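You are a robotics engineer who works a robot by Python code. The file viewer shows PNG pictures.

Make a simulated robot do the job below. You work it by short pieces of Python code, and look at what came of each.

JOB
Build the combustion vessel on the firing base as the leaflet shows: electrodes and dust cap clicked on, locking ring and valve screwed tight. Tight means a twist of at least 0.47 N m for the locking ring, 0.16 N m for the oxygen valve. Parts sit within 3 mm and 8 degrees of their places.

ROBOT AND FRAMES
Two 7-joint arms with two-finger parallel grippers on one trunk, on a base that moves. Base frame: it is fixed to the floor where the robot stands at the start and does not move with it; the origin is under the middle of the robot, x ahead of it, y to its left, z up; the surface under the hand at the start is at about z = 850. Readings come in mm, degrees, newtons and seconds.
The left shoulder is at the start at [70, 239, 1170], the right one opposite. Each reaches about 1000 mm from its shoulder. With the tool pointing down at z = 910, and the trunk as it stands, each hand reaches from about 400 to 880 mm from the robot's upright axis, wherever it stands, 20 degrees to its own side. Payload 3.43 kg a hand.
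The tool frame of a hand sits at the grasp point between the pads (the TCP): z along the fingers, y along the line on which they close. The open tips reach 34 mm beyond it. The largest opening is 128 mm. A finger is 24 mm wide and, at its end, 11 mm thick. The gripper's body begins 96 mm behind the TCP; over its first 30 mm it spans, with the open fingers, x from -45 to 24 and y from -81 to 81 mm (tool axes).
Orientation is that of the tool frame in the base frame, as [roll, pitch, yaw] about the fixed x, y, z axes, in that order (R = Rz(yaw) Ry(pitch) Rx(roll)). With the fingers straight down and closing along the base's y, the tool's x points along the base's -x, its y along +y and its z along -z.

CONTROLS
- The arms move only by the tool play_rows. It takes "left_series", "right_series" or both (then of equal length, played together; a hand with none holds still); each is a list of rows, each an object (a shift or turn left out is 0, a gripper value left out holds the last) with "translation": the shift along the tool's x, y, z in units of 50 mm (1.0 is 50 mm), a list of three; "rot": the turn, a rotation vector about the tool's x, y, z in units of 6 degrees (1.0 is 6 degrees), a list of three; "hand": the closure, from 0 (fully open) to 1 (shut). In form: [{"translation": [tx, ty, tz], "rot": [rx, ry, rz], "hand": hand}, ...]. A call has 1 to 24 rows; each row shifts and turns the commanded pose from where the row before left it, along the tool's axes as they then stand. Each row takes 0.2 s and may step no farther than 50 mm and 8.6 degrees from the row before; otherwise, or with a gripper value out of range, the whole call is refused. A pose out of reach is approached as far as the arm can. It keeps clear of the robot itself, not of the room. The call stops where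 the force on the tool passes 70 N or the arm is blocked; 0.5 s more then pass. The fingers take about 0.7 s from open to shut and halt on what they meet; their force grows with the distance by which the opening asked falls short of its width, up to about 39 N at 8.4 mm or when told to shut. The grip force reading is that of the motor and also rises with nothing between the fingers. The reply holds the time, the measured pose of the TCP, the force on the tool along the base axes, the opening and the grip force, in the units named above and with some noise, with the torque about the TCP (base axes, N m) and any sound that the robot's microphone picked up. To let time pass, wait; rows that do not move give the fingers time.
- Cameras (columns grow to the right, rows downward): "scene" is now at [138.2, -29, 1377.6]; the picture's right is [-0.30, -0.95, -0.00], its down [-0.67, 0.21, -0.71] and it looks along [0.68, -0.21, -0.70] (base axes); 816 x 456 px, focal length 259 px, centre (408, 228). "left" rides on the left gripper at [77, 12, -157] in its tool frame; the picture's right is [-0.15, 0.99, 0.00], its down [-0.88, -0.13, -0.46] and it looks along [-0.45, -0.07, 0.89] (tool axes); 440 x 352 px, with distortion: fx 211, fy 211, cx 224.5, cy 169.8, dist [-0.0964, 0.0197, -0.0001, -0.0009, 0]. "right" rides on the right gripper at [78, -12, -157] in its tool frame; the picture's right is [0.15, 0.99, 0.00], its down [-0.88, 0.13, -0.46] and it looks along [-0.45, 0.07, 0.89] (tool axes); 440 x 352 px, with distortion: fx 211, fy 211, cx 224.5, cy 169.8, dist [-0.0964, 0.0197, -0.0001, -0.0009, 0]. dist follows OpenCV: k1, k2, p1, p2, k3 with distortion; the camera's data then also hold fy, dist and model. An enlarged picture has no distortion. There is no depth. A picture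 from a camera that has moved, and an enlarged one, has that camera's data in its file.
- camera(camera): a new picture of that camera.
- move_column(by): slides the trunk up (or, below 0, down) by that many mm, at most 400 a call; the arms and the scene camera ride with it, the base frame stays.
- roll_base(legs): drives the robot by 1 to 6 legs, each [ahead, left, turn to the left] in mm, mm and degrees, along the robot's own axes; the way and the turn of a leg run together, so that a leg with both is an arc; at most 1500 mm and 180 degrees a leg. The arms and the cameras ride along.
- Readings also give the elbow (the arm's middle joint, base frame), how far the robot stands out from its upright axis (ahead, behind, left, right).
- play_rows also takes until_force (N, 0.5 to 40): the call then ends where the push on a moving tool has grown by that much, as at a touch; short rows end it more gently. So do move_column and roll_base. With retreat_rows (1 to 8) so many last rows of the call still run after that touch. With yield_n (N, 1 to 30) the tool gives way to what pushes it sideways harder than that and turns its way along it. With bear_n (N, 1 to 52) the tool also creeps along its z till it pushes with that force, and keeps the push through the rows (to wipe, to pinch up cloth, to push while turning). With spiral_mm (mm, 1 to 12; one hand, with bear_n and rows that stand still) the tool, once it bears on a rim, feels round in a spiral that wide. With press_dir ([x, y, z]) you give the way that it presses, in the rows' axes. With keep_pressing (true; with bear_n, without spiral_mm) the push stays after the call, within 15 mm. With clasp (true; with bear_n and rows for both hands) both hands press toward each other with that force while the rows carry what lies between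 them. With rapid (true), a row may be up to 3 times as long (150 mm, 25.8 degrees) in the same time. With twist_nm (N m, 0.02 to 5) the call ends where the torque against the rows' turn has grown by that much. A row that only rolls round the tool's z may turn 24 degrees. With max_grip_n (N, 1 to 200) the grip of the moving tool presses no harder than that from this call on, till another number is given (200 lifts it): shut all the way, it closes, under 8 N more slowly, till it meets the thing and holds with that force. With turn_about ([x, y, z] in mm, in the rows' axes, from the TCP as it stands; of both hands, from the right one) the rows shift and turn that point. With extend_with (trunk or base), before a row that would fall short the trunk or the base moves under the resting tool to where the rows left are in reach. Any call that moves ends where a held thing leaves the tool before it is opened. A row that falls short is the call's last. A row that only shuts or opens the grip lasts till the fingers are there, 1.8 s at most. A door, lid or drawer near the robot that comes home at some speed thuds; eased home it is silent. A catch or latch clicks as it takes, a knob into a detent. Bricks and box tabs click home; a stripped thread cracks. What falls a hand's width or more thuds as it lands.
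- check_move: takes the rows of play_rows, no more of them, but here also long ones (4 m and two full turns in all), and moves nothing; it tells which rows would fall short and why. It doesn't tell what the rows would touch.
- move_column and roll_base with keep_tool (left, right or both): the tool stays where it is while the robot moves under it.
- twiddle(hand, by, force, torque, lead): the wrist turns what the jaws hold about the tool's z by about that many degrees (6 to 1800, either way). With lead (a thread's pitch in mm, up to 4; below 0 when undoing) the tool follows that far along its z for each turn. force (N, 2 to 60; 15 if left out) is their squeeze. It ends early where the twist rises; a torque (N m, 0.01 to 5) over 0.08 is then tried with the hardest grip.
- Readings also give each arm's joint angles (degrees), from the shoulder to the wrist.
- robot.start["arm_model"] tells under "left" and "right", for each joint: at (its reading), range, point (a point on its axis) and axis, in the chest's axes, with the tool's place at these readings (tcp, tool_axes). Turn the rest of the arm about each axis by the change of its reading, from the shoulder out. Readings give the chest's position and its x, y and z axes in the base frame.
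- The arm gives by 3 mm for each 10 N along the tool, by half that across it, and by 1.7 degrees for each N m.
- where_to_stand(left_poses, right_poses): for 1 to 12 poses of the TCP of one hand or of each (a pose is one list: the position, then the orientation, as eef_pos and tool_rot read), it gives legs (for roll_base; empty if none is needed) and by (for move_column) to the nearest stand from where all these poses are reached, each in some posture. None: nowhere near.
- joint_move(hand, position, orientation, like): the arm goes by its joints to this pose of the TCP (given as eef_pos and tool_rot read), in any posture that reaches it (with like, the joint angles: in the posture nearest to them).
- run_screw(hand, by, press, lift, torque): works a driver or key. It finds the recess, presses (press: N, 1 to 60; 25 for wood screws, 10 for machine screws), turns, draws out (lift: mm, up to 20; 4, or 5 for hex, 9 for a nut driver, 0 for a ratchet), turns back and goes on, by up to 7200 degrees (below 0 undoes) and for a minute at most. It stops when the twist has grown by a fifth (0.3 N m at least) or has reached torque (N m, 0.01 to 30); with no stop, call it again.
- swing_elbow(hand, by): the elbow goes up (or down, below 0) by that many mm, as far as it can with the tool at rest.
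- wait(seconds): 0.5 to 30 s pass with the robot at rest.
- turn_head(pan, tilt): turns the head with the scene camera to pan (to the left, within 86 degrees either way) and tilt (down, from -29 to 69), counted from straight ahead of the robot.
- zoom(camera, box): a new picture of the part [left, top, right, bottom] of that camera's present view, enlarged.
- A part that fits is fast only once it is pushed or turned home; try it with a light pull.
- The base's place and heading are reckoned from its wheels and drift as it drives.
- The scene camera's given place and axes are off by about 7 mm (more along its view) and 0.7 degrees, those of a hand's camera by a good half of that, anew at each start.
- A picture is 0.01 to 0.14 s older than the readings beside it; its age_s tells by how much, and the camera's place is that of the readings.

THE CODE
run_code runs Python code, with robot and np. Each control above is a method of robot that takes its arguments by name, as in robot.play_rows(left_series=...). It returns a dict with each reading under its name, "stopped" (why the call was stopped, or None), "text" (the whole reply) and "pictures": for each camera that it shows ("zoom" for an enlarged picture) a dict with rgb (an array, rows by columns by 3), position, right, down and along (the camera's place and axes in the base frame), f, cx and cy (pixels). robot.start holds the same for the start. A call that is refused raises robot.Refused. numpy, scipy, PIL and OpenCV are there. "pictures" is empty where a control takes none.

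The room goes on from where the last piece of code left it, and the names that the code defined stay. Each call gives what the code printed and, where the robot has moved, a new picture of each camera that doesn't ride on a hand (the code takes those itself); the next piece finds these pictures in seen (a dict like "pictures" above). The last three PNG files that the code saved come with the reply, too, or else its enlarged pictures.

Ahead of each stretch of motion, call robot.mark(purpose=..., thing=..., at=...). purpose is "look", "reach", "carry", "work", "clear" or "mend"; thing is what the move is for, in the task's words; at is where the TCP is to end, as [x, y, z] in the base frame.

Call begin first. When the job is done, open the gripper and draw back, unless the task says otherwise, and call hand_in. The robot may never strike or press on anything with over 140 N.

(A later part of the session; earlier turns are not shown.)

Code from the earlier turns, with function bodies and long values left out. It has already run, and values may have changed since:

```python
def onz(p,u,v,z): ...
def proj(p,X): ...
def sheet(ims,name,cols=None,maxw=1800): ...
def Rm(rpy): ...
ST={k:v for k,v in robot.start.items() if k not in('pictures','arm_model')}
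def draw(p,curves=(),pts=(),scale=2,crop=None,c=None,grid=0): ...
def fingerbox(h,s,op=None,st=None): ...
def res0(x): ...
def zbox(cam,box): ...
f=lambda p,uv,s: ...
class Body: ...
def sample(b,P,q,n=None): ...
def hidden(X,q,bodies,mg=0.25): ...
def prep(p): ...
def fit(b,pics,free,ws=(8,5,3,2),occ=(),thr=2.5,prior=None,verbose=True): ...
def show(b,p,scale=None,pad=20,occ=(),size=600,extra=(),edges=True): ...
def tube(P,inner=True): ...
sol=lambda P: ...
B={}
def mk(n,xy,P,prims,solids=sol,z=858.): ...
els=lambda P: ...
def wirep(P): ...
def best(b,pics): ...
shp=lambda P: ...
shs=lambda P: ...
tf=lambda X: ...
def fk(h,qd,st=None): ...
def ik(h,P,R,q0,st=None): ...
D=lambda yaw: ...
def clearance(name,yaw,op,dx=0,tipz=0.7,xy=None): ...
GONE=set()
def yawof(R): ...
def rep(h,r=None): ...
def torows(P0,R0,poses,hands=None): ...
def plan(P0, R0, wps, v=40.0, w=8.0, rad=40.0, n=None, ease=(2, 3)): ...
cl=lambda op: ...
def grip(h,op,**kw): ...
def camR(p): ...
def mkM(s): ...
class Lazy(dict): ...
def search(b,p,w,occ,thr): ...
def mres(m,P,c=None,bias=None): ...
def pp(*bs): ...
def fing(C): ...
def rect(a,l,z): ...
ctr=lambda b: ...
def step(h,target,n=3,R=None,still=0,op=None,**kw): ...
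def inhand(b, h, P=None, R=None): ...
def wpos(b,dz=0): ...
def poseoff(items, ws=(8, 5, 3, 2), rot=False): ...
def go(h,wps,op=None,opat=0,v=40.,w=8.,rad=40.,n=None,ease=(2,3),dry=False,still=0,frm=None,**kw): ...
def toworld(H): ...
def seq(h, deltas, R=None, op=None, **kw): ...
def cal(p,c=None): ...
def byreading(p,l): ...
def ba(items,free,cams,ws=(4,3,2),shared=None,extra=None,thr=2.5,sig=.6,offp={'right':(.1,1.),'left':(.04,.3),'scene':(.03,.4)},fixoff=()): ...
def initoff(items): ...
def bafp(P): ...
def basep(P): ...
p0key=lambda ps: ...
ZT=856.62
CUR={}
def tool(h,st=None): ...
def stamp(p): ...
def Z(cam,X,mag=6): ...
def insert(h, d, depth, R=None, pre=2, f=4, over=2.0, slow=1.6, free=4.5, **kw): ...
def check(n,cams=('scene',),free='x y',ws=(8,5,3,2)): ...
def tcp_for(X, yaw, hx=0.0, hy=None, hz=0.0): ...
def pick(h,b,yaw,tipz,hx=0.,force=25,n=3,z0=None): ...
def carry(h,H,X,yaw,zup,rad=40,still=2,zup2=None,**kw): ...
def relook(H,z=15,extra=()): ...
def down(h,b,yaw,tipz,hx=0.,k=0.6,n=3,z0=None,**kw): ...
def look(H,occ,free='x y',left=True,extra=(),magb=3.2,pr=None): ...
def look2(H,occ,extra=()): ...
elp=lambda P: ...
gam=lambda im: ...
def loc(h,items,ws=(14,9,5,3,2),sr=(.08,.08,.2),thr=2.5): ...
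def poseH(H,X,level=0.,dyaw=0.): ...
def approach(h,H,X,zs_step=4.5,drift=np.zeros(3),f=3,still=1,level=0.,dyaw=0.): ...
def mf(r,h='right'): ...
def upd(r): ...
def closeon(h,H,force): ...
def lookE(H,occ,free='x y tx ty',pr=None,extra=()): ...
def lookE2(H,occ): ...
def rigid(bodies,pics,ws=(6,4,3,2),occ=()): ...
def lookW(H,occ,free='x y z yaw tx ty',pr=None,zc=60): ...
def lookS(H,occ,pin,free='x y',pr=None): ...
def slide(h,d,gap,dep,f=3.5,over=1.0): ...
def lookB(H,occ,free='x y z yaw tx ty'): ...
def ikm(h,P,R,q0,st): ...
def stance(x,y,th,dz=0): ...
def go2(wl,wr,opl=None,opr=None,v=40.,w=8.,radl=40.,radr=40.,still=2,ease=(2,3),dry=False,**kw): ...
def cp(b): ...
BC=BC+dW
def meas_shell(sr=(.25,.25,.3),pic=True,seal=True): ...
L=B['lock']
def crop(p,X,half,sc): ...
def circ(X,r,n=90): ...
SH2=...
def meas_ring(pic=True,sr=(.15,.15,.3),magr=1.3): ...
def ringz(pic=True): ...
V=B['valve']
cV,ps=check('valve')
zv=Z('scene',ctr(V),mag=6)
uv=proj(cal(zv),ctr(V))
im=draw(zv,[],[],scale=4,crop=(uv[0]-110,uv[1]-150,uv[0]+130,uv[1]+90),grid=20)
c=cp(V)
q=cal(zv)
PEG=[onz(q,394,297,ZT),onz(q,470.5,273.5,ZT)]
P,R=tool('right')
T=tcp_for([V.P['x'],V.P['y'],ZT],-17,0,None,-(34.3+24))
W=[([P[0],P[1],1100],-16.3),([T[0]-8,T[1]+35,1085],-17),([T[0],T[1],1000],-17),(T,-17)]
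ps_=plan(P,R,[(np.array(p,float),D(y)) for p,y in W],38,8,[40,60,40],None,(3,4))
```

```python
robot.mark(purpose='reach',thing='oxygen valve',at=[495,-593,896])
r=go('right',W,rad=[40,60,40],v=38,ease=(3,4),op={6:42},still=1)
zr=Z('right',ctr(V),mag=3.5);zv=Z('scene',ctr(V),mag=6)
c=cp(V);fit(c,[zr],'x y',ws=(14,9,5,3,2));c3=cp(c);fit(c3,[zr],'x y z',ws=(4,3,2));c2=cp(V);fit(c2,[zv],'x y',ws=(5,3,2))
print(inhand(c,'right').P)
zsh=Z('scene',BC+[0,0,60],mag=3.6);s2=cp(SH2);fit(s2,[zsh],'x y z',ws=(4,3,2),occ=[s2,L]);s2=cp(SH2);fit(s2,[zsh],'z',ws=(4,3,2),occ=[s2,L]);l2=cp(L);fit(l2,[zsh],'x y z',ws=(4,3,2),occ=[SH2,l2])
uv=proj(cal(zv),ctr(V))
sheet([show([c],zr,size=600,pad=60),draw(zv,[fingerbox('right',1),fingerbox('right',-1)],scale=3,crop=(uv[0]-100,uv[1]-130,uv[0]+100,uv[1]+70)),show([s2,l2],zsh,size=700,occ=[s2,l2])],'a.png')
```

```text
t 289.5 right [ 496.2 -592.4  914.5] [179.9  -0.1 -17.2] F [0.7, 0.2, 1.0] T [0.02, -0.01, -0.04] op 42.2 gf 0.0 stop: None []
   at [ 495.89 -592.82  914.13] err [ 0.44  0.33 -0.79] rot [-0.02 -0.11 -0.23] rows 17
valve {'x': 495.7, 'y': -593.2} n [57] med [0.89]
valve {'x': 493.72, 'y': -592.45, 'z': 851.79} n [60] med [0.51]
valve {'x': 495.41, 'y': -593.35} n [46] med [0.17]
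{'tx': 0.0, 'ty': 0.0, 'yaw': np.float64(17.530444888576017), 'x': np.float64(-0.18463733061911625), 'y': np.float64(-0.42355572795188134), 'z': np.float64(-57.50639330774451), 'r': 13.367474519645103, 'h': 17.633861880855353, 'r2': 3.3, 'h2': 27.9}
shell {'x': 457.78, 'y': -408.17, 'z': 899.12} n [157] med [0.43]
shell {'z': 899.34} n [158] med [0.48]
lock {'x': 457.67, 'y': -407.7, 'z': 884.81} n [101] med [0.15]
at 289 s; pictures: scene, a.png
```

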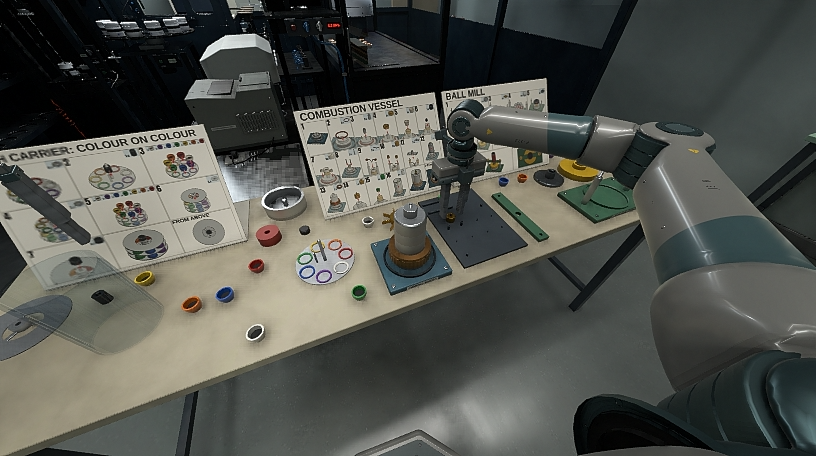

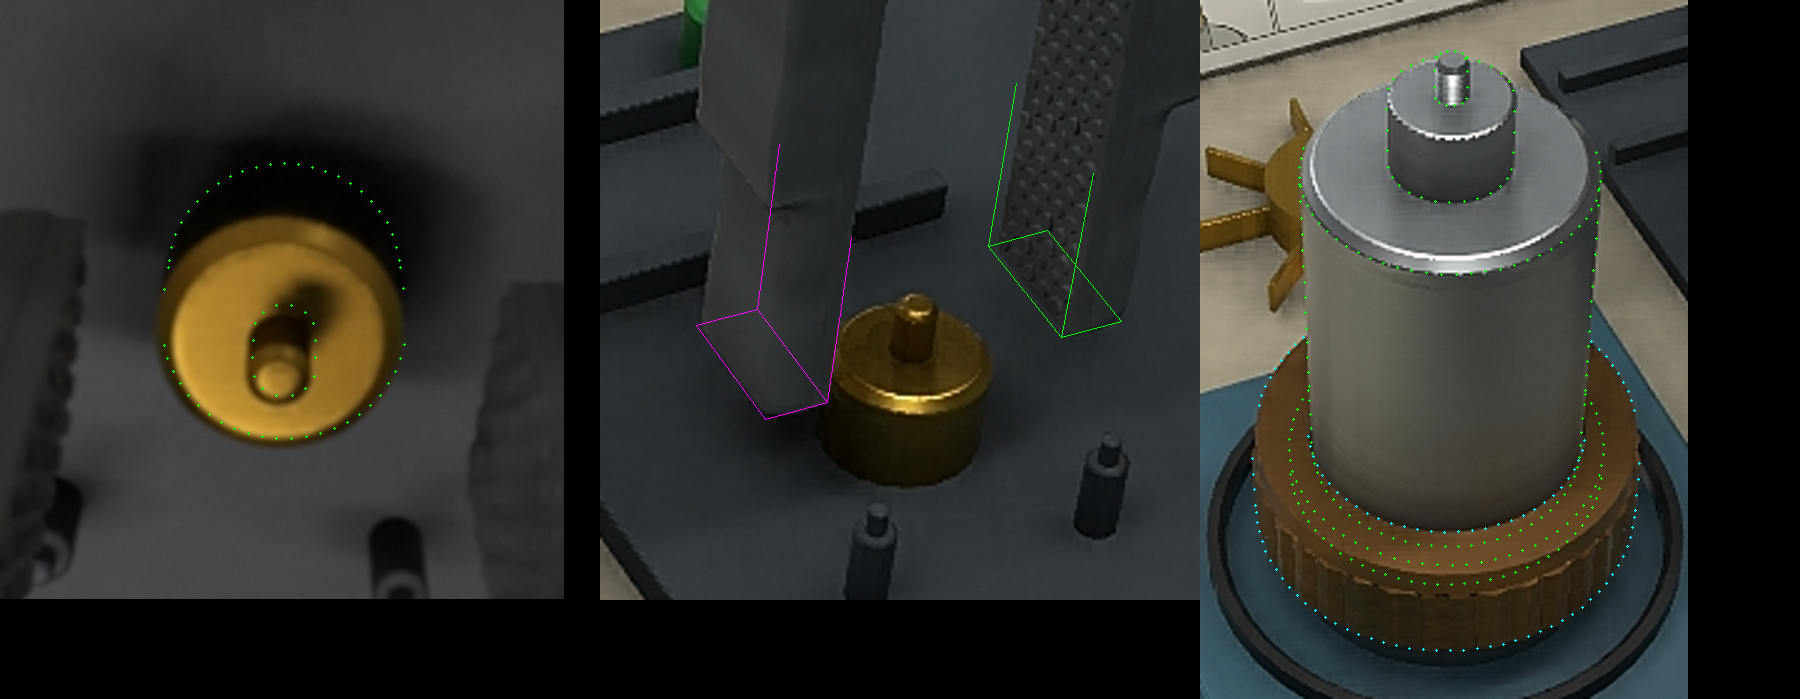

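```python
print(V.prims(V.P));print(V.solids(V.P));print(SH2.prims(SH2.P));print(SH2.solids(SH2.P));print(B['cap'].prims(B['cap'].P));print(L.prims(L.P),L.solids(L.P))
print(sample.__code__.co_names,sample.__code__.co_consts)
```

```text
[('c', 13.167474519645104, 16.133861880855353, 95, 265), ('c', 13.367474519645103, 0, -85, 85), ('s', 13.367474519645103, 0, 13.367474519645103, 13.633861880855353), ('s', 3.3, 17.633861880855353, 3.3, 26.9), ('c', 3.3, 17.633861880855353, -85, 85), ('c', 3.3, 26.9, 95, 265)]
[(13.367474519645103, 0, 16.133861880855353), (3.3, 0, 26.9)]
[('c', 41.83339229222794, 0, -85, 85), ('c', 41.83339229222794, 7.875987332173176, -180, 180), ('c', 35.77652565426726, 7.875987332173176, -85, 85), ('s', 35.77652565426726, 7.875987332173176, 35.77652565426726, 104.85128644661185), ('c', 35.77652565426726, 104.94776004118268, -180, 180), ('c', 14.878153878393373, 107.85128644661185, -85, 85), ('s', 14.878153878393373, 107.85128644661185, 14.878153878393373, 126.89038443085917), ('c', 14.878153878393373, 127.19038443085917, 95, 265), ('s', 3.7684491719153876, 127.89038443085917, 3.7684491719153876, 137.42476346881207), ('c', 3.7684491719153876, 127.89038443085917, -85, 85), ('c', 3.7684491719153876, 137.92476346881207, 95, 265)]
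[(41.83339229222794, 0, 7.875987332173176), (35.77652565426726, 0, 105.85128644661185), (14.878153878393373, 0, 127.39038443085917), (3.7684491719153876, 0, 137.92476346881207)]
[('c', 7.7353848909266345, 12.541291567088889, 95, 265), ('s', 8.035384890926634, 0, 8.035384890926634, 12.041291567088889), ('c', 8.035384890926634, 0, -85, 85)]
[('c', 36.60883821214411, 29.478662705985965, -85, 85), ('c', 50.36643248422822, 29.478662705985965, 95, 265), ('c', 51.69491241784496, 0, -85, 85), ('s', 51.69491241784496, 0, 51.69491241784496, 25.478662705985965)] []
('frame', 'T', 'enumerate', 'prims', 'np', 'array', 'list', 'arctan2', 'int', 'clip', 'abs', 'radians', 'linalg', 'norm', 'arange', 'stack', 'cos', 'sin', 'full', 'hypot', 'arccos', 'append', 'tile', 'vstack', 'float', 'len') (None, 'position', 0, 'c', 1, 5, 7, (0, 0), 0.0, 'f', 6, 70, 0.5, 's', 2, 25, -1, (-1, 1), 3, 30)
at 289 s; pictures: none, as the robot has not moved
```

```python
vp=lambda P:[('c',P['r'],P['hc'],-180,180),('c',P['rt'],P['h'],-180,180),('c',P['r'],0,-85,85),('s',P['r'],0,P['r'],P['hc']),('s',P['r2'],P['h'],P['r2'],P['h2']-1.2),('c',P['r2'],P['h'],-85,85),('c',P['r2'],P['h2']-1.2,95,265)]
vs=lambda P:[(P['r'],0,P['hc']),(P['rt'],0,P['h']),(P['r2'],0,P['h2']-1.2)]
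V2=Body('valve',dict(V.P,x=495.3,y=-593.2,r=13.45,hc=16.0,rt=11.5,h=18.0,r2=3.3,h2=28),vp,vs)
a=cp(V2);fit(a,[zr],'x y',ws=(10,6,4,3,2),occ=[a]);fit(a,[zr],'x y r rt hc r2 h2',ws=(4,3,2),occ=[a])
b=cp(V2);fit(b,[zv],'x y r rt hc h r2 h2',ws=(3,2),occ=[b])
sheet([show([a],zr,size=700,pad=30,occ=[a]),show([b],zv,size=700,occ=[b])],'a.png');print(inhand(a,'right').P)
```

```text
valve {'x': 494.87, 'y': -592.5} n [137] med [0.32]
valve {'x': 494.79, 'y': -592.42, 'r': 13.42, 'rt': 11.23, 'hc': 15.75, 'r2': 3.41, 'h2': 28.07} n [137] med [0.19]
valve {'x': 495.28, 'y': -593.18, 'r': 13.24, 'rt': 11.44, 'hc': 16.17, 'h': 18.4, 'r2': 3.47, 'h2': 28.14} n [87] med [0.21]
{'tx': 0.0, 'ty': 0.0, 'yaw': np.float64(17.530444888576017), 'x': np.float64(-1.2809830394464832), 'y': np.float64(0.056186326558444175), 'z': np.float64(-57.50432642986687), 'r': 13.421054740794338, 'h': 18.0, 'r2': 3.406241933416156, 'h2': 28.073186825477144, 'hc': 15.746595325876855, 'rt': 11.233275990637166}
at 289 s; pictures: a.png
```

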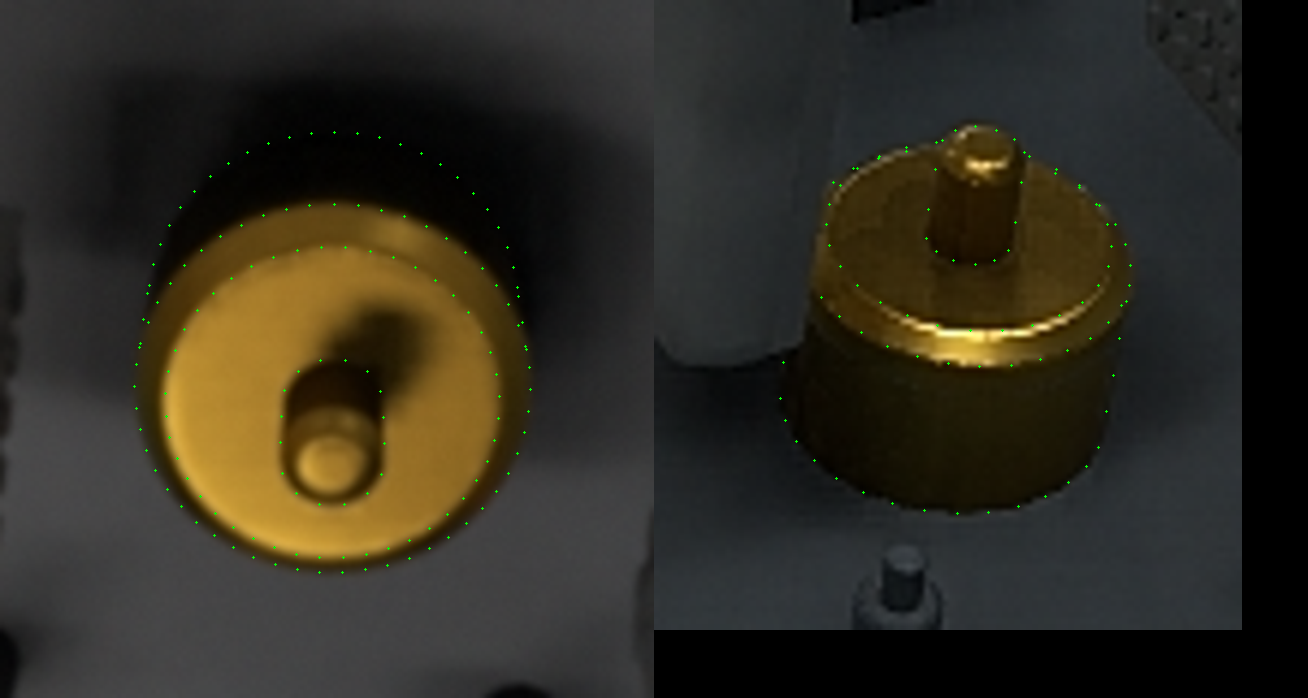

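```python
V2.P.update(r=13.35,rt=11.3,hc=15.9,h=18.1,r2=3.42,h2=28.1);B['valve']=V=V2
a=cp(V);a.P.update(x=494.8,y=-592.4);fit(a,[zr],'x y',ws=(3,2),occ=[a])
T=tcp_for([a.P['x'],a.P['y'],ZT],-17.2,0,-.15,-(34.3+5.5));P,R=tool('right');T2=T.copy();T2[:2]=P[:2]+.85*(T[:2]-P[:2])
r=go('right',[(T2,R)],n=3,ease=(1,1),still=1,op={0:36})
zr=Z('right',ctr(V),mag=3.5);zv=Z('scene',ctr(V),mag=6)
fit(a,[zr],'x y',ws=(8,5,3,2),occ=[a]);HV=inhand(a,'right');print(HV.P)
a3=cp(HV);fit(a3,[zr],'x y z',ws=(3,2),occ=[a3])
uv=proj(cal(zv),ctr(V))
sheet([show([a],zr,size=600,pad=60),draw(zv,[fingerbox('right',1),fingerbox('right',-1)],scale=3,crop=(uv[0]-100,uv[1]-130,uv[0]+100,uv[1]+70))],'a.png')
```

```text
valve {'x': 494.84, 'y': -592.42} n [137] med [0.23]
t 290.6 right [ 495.  -592.8  896.6] [179.9  -0.1 -17.1] F [0.5, -0.3, -1.2] T [0.01, 0.02, -0.01] op 36.5 gf 0.0 stop: None []
   at [ 495.   -592.57  897.08] err [-0.04 -0.21  0.66] rot [-0.06  0.01  0.08] rows 4
valve {'x': 494.61, 'y': -592.03} n [142] med [0.29]
{'tx': 0.0, 'ty': 0.0, 'yaw': np.float64(17.451685294659143), 'x': np.float64(-0.6143741191210046), 'y': np.float64(0.43307227435948925), 'z': np.float64(-40.46067280067346), 'r': 13.35, 'h': 18.1, 'r2': 3.42, 'h2': 28.1, 'hc': 15.9, 'rt': 11.3}
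valve_h {'x': -0.32, 'y': 0.45, 'z': -39.84} n [141] med [0.24]
at 291 s; pictures: scene, a.png
```

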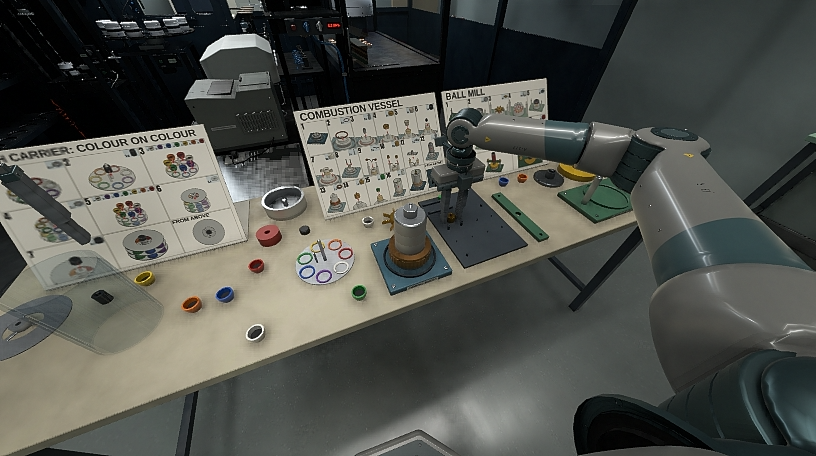

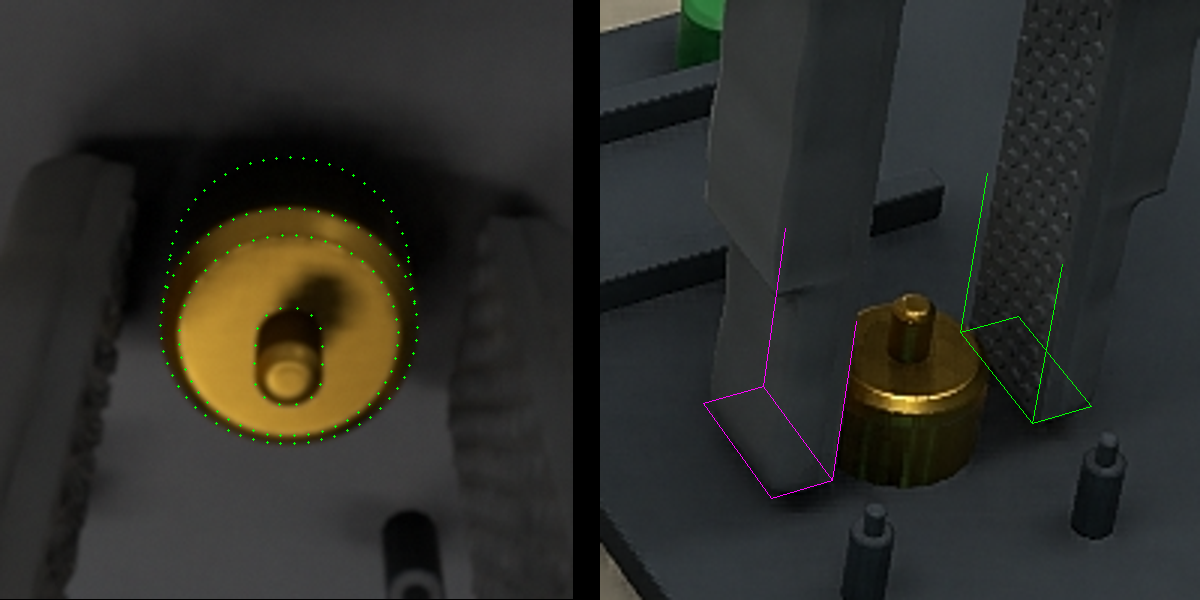

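```python
r=upd(robot.play_rows(right_series=[dict(translation=[-0.3/50,-0.5/50,0]),dict(hand=1.0)],max_grip_n=25));rep('right');GONE.add('valve')
zr=Z('right',ctr(V),mag=3.5);HV.P.update(x=-.1,y=-.2,z=-40.1);fit(HV,[zr],'x y',ws=(4,3,2),occ=[HV])
SH2.P.update(x=457.75,y=-407.9,z=899.0);STUD=np.array([SH2.P['x'],SH2.P['y'],SH2.P['z']+SH2.P['ht']])
P,R=tool('right');T=tcp_for(STUD+[0,0,7],130,HV.P['x'],HV.P['y'],HV.P['z'])
W=[([P[0],P[1],935],-17),([P[0],P[1],1110],50),([T[0],T[1],1112],128),(T,130)]
ps_=plan(P,R,[(np.array(p,float),D(y)) for p,y in W],34,8.2,[10,75,22],None,(3,4))
for p,Rr in ps_:print(np.round(np.linalg.norm(p[:2]-BC[:2])),np.round(p[2]-40),round(yawof(Rr)),end=' | ')
go('right',W,rad=[10,75,22],v=34,w=8.2,ease=(3,4),dry=True)
```

```text
t 291.8 right [ 494.9 -593.4  896.6] [179.9   0.2 -17.2] F [0.3, 0.3, -0.2] T [0.01, 0.0, -0.02] op 26.1 gf 23.5 stop: None []
valve_h {'x': 0.78, 'y': -0.22} n [146] med [0.29]
189.0 865.0 -17 | 189.0 882.0 -17 | 189.0 905.0 -13 | 189.0 926.0 -5 | 189.0 947.0 3 | 189.0 969.0 11 | 189.0 990.0 19 | 188.0 1010.0 27 | 184.0 1027.0 35 | 178.0 1041.0 44 | 169.0 1053.0 52 | 157.0 1061.0 60 | 143.0 1067.0 68 | 126.0 1070.0 76 | 107.0 1071.0 84 | 87.0 1071.0 92 | 68.0 1071.0 100 | 48.0 1071.0 108 | 29.0 1072.0 117 | 13.0 1071.0 123 | 2.0 1065.0 128 | 1.0 1052.0 130 | 1.0 1045.0 130 | 23 rows every row is in reach
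at 292 s; pictures: scene, 942_zoom.png
```

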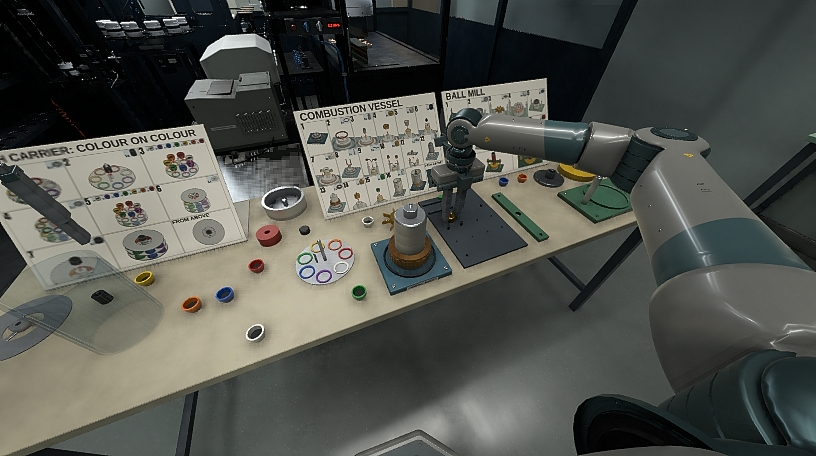

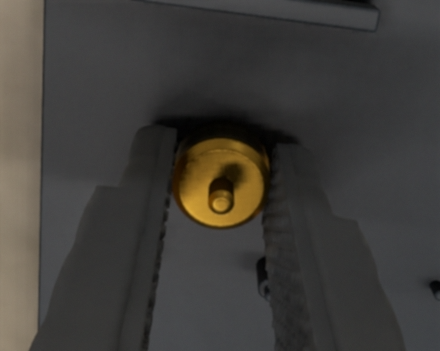

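```python
robot.mark(purpose='carry',thing='oxygen valve',at=[458,-408,1074])
r=go('right',W,rad=[10,75,22],v=34,w=8.2,ease=(3,4),still=2);print(ST['right_joint angles'])
def meas_valve(pic=True):
    CUR.pop('right',None)
    zr=Z('right',wpos(HV,0),mag=2.2);zs=Z('scene',wpos(HV,-10),mag=6)
    h2=cp(HV);fit(h2,[zr],'x y z',ws=(5,3,2),occ=[h2])
    w=toworld(h2);print('reported',{k:round(float(w.P[k]),2) for k in['x','y','z','tx','ty']})
    s3=cp(SH2);fit(s3,[zr],'x y',ws=(7,4,3,2),occ=[s3,h2,L])
    s2=cp(SH2);fit(s2,[zs],'x y',ws=(6,4,3,2),occ=[s2,h2,L])
    w2=cp(w);fit(w2,[zs],'x y',ws=(7,4,3,2),occ=[w2]);w3=cp(w2);fit(w3,[zs],'x y z',ws=(3,2),occ=[w3])
    print('rel hand cam',w.P['x']-s3.P['x'],w.P['y']-s3.P['y'],' rel scene',w2.P['x']-s2.P['x'],w2.P['y']-s2.P['y'])
    if pic:
        a=proj(cal(zs),wpos(HV,-10))
        sheet([show([h2,s3],zr,size=800,occ=[s3,h2]),show([w2,s2],zs,size=1000,occ=[s2,w2,L]).crop((0,0,900,800))],'a.png')
    return h2,w,s3,w2,s2,zr,zs
h2,w,s3,w2,s2,zr,zs=meas_valve()
```

```text
t 297.2 right [ 457.5 -407.8 1084.9] [179.9   0.2 129.9] F [-0.4, 0.9, -0.3] T [0.02, 0.02, -0.03] op 26.1 gf 23.5 stop: None []
   at [ 457.2  -407.21 1084.69] err [-0.88  1.43 -0.33] rot [-0.08 -0.14 -0.1 ] rows 25
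[103.6, 36.8, -83.9, 111.8, -74.8, 98.9, -74.7]
valve_h {'x': 0.82, 'y': -0.22, 'z': -39.99} n [97] med [0.52]
reported {'x': 456.93, 'y': -406.49, 'z': 1044.7, 'tx': -0.08, 'ty': -0.14}
shell {'x': 458.53, 'y': -407.81} n [97] med [0.29]
shell {'x': 457.4, 'y': -408.07} n [137] med [0.3]
valve {'x': 456.72, 'y': -407.52} n [107] med [0.39]
valve {'x': 455.56, 'y': -406.58, 'z': 1045.85} n [108] med [0.39]
rel hand cam -1.60012557180562 1.320591399373484  rel scene -0.686844745835856 0.550270547223306
at 297 s; pictures: scene, a.png
```

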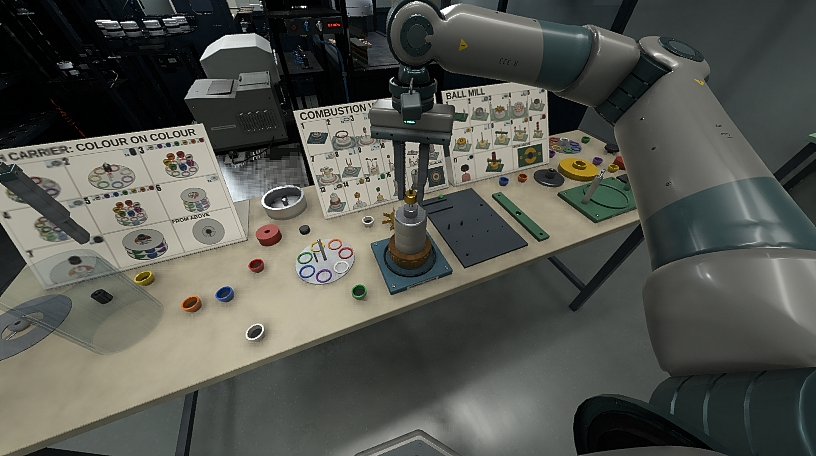

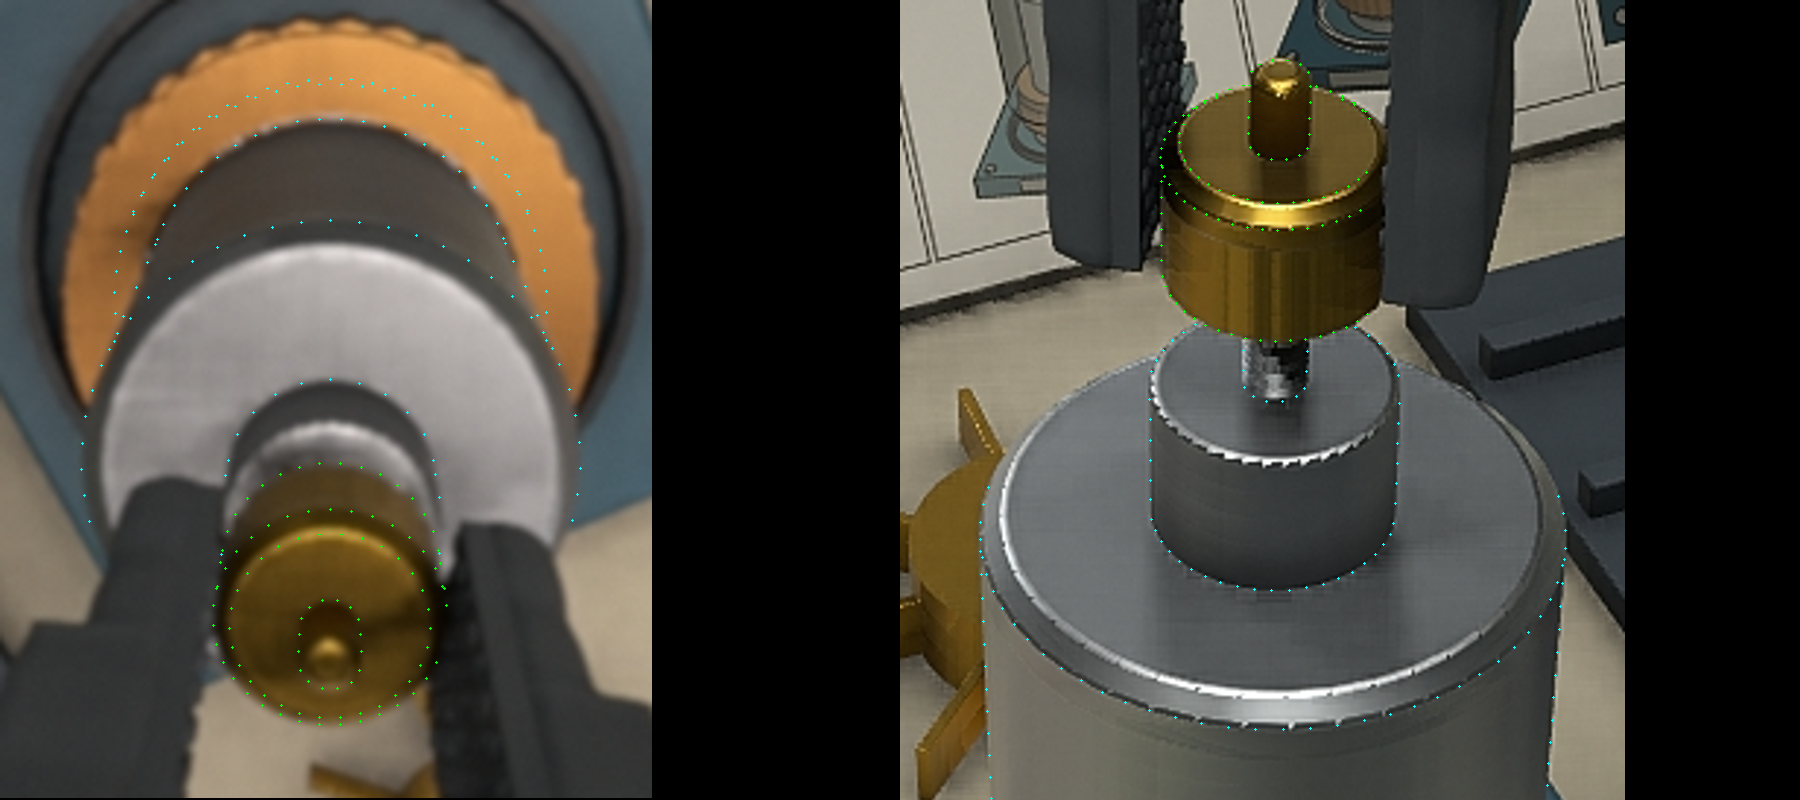

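```python
HV.P.update(x=h2.P['x'],y=h2.P['y'],z=h2.P['z'])
d=np.array([1.55,-1.25,-5.6]);r=seq('right',[d*[.6,.6,.4],d*[1,1,.85],d,d])
h2,w,s3,w2,s2,zr,zs=meas_valve()
```

```text
t 298.4 right [ 457.  -408.9 1079.1] [179.9   0.2 129.9] F [-0.3, -0.5, -0.5] T [0.01, -0.04, -0.02] op 26.1 gf 23.8 stop: None []
   at [ 457.94 -409.02 1079.63] moved [ 0.75 -1.81 -5.06] rot [ 0.01 -0.04 -0.08]
valve_h {'x': 0.89, 'y': -0.19, 'z': -39.88} n [99] med [0.48]
reported {'x': 457.64, 'y': -408.26, 'z': 1039.75, 'tx': -0.08, 'ty': -0.18}
shell {'x': 457.78, 'y': -407.46} n [88] med [0.27]
shell {'x': 457.35, 'y': -408.02} n [135] med [0.29]
valve {'x': 458.2, 'y': -409.65} n [108] med [0.37]
valve {'x': 457.1, 'y': -408.75, 'z': 1040.87} n [109] med [0.36]
rel hand cam -0.1355215078610854 -0.8023928539294616  rel scene 0.8492234420481282 -1.6341647236749282
at 298 s; pictures: scene, a.png
```

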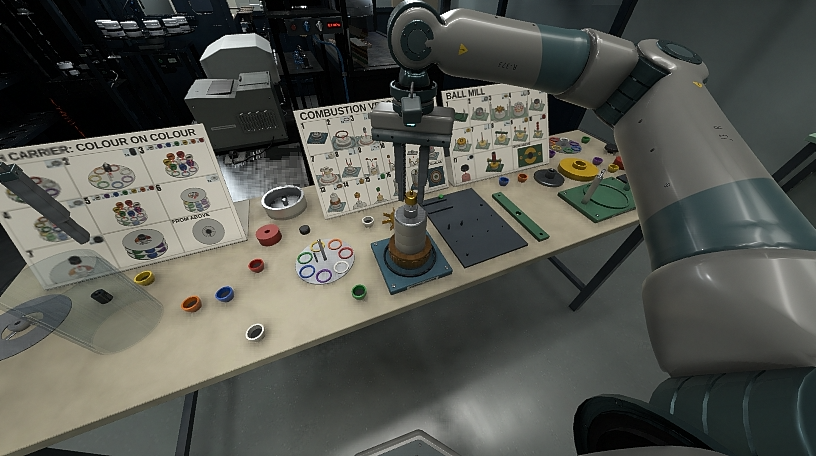

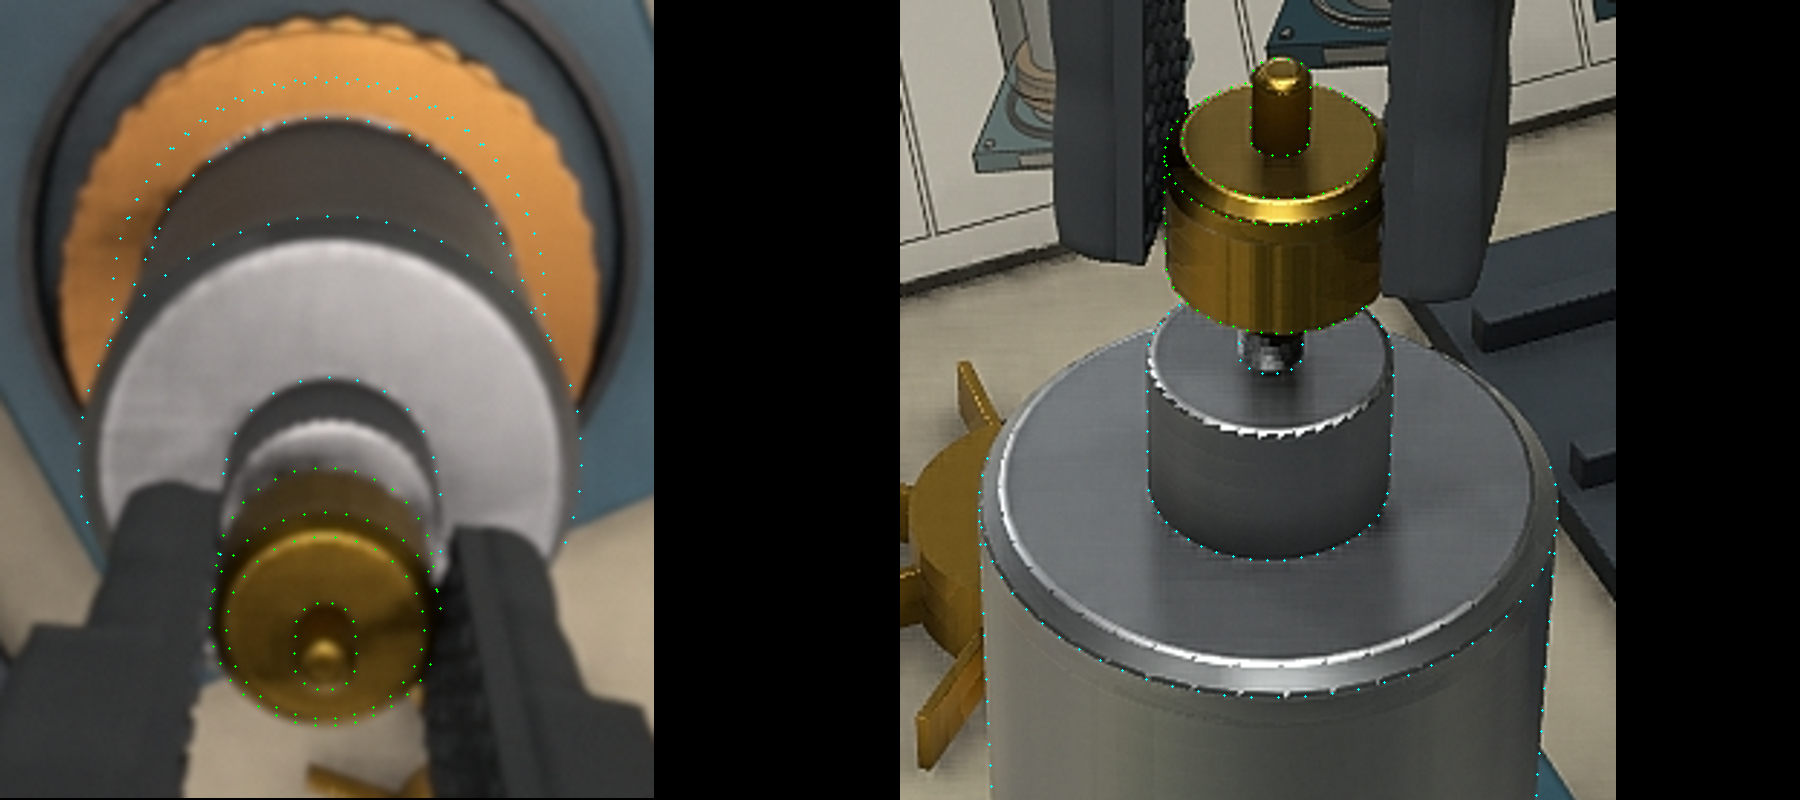

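```python
z0=tool('right')[0][2]
zs_=[.8,1.8,3,4.3,5.6,7,8.5,10,11.5,13,14.5,14.5]
r=seq('right',[[.3,.42,-z] for z in zs_],until_force=3.5);print(r['stopped'],r.get('heard'))
h2,w,s3,w2,s2,zr,zs=meas_valve()
```

```text
t 300.8 right [ 459.5 -409.2 1069.7] [180.    0.1 129.9] F [-0.5, -1.3, -1.3] T [-0.02, 0.04, -0.01] op 26.1 gf 23.0 stop: stopped in row 10 (right hand): the force on the tool changed by as much as was asked; the commanded pose now lies on the row's line, as far along as the tool got []
   at [ 459.19 -408.27 1069.83] moved [ 1.24  0.74 -9.8 ] rot [-0.01  0.08  0.08]
stopped in row 10 (right hand): the force on the tool changed by as much as was asked; the commanded pose now lies on the row's line, as far along as the tool got None
valve_h {'x': 0.94, 'y': -0.18, 'z': -40.21} n [98] med [0.47]
reported {'x': 458.79, 'y': -407.49, 'z': 1029.62, 'tx': -0.08, 'ty': -0.1}
shell {'x': 458.63, 'y': -407.24} n [98] med [0.38]
shell {'x': 457.25, 'y': -408.0} n [126] med [0.27]
valve {'x': 458.51, 'y': -409.04} n [103] med [0.4]
valve {'x': 457.91, 'y': -408.53, 'z': 1030.27} n [103] med [0.41]
rel hand cam 0.16414327461893663 -0.25567106115818206  rel scene 1.257307607959035 -1.0436198122266092
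at 301 s; pictures: scene, a.png
```

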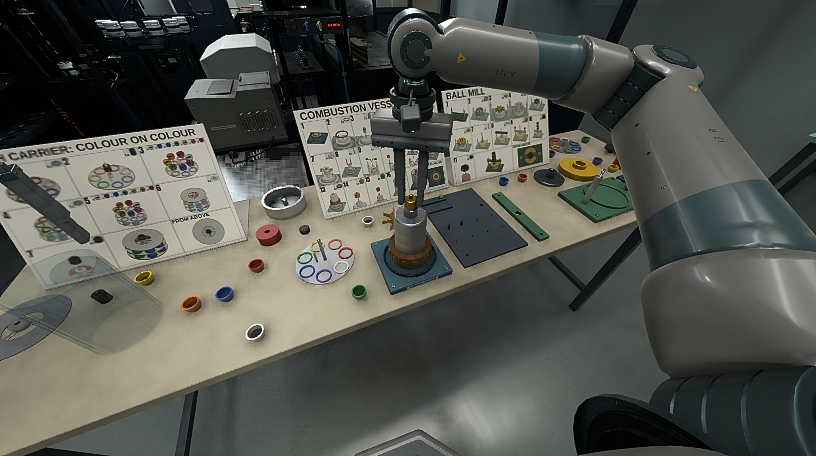

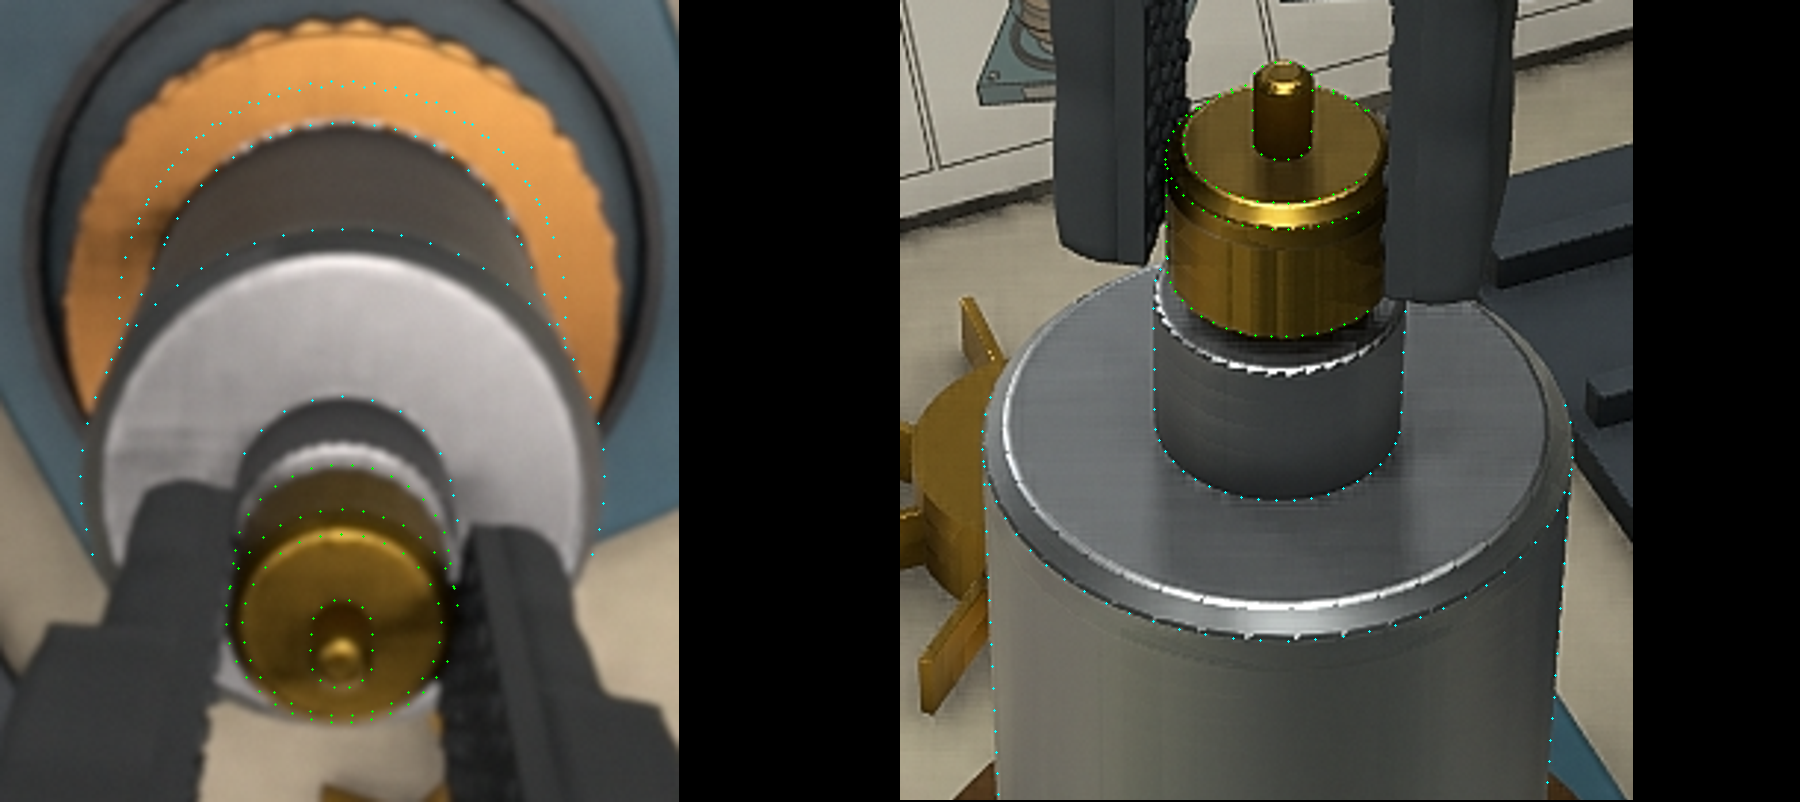

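```python
robot.mark(purpose='work',thing='oxygen valve',at=[458,-408,1066])
def valvez(pic=True,zguess=None):
    zs=Z('scene',STUD,mag=6);s2=cp(SH2);s2.P['z']=898.6;v=cp(V);v.P.update(x=STUD[0],y=STUD[1],z=zguess or VZ)
    fit(s2,[zs],'x y',ws=(6,4,3,2),occ=[s2,v,L]);v.P.update(x=s2.P['x'],y=s2.P['y']);fit(v,[zs],'z',ws=(9,6,4,3,2),occ=[v]);print('gap to neck',v.P['z']-(s2.P['z']+s2.P['hn']))
    if pic:sheet([show([v,s2],zs,size=1000,occ=[s2,v,L]).crop((0,0,900,800))],'a.png')
    return v,s2
VZ=1030.5;v,s2=valvez(False)
angs=[10,18]+[24]*7+[18,12,8];print(sum(angs))
rows=[dict(rot=[0,0,a/6]) for a in angs]
try:r=upd(robot.play_rows(right_series=rows,bear_n=3,twist_nm=0.13,turn_about=[0.7,0.1,0]));print(r['text'])
except robot.Refused as e:print('refused',e)
VZ=1030;v,s2=valvez()
```

```text
shell {'x': 457.55, 'y': -408.28} n [113] med [0.28]
valve {'z': 1030.56} n [103] med [0.37]
gap to neck 4.072571612155343
234
time_s: 304.6
left_eef_pos: [693.1, 157.1, 1094.4]
left_tool_rot: [-179.9, 0.0, -179.9]
left_wrist_force: [0.0, 0.3, 0.3]
left_torque: [0.0, -0.01, 0.02]
left_opening: 127.6
left_gripper_force: 0.0
left_joint angles: [110.2, 66.2, -92.1, 100.4, -78.9, 104.4, -122.9]
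left_elbow: [484.1, 411.0, 1241.5]
right_eef_pos: [457.8, -406.8, 1069.6]
right_tool_rot: [180.0, 0.1, -104.3]
right_wrist_force: [-1.7, 3.4, 2.5]
right_torque: [0.12, 0.1, 0.0]
right_opening: 26.3
right_gripper_force: 23.5
right_joint angles: [113.6, 36.6, -100.0, 112.1, -71.0, 86.8, 156.1]
right_elbow: [221.0, -652.5, 1315.6]
right joints allow a turn about the tool's z of: [20.0, -330.0]
trunk travel left (down, up): [-653.0, 287.0]
robot x, y, heading: [14.3, -65.9, -21.5]
stands out: [603.0, 299.0, 693.0, 541.0]
chest position: [20.1, -67.8, 1172.0]
chest axes: [[0.9302, -0.3669, -0.0032], [0.3669, 0.9302, -0.0014], [0.0035, 0.0001, 1.0]]
head pan, tilt: [-17.4, 44.4]
shell {'x': 457.73, 'y': -408.24} n [108] med [0.3]
valve {'z': 1029.89} n [38] med [0.21]
gap to neck 3.396231766611436
at 305 s; pictures: scene, a.png
```

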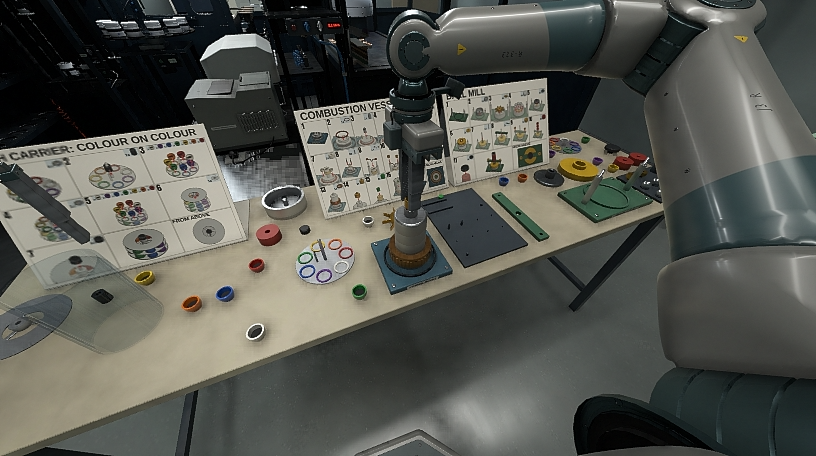

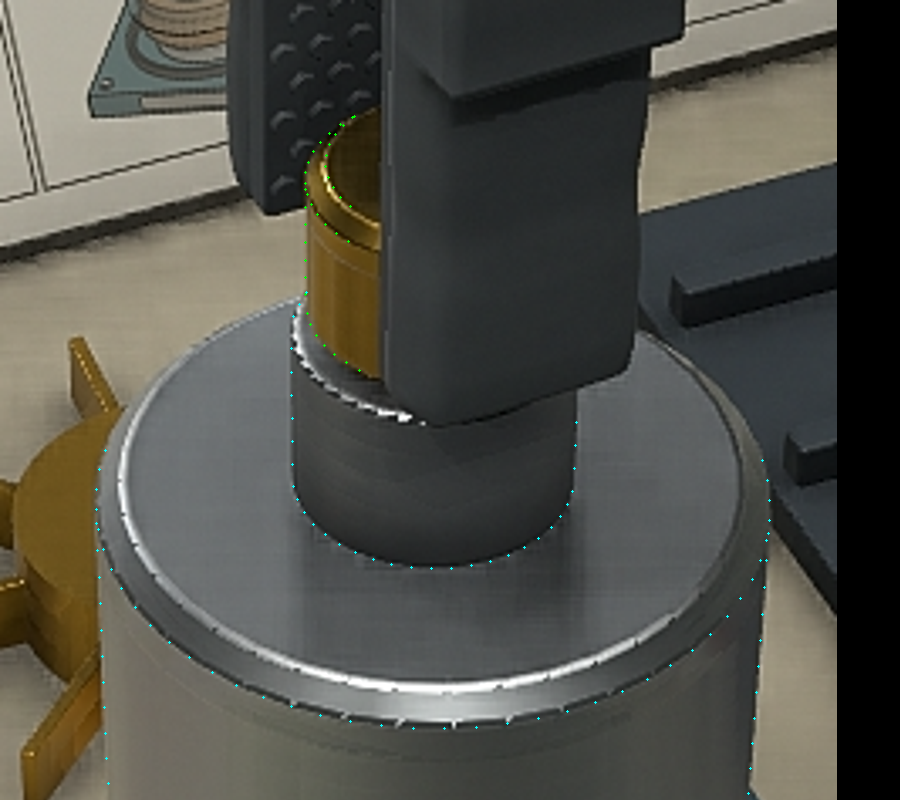

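```python
grip('right',35)
P,R=tool('right');d=R@np.array([0.6,0.05,0])
rows=[dict(translation=[0.6/50,0.05/50,0],rot=[0,0,-8/6])]+[dict(rot=[0,0,-a/6]) for a in [20]+[24]*8+[14,6,0]]
r=upd(robot.play_rows(right_series=rows));rep('right');print(r['stopped'],ST['right_joint angles'])
v,s2=valvez(False);V.P.update(x=v.P['x'],y=v.P['y'],z=v.P['z'])
zr=Z('right',ctr(V),mag=2.6);HV2=inhand(V,'right');HV2.P.update(x=0,y=0);fit(HV2,[zr],'x y z',ws=(9,6,4,3,2),occ=[HV2]);P,R=tool('right');print(P,R[:,2]*57.3)
zs=Z('scene',STUD,mag=6)
sheet([show([HV2],zr,size=600,pad=50,occ=[HV2]),draw(zs,[fingerbox('right',1),fingerbox('right',-1)],scale=2.5,crop=(280,100,540,340))],'a.png')
```

```text
t 305.7 right [ 458.1 -407.1 1069.3] [ 179.8    0.  -104.6] F [-0.1, 0.0, 0.1] T [-0.03, -0.01, 0.02] op 35.2 gf 0.0 stop: None []
t 308.8 right [ 458.7 -408.5 1067.3] [180.    0.2 136. ] F [0.3, -0.5, 0.3] T [-0.02, -0.01, -0.01] op 35.2 gf 0.0 stop: None []
None [97.8, 36.4, -78.8, 112.3, -78.4, 102.0, -79.9]
shell {'x': 457.66, 'y': -408.23} n [114] med [0.33]
valve {'z': 1029.78} n [132] med [0.29]
gap to neck 3.2874856843884572
valve_h {'x': 0.63, 'y': 0.71, 'z': -38.36} n [112] med [0.38]
[ 458.46 -407.99 1067.48] [  0.14  -0.18 -57.3 ]
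at 309 s; pictures: scene, a.png
```

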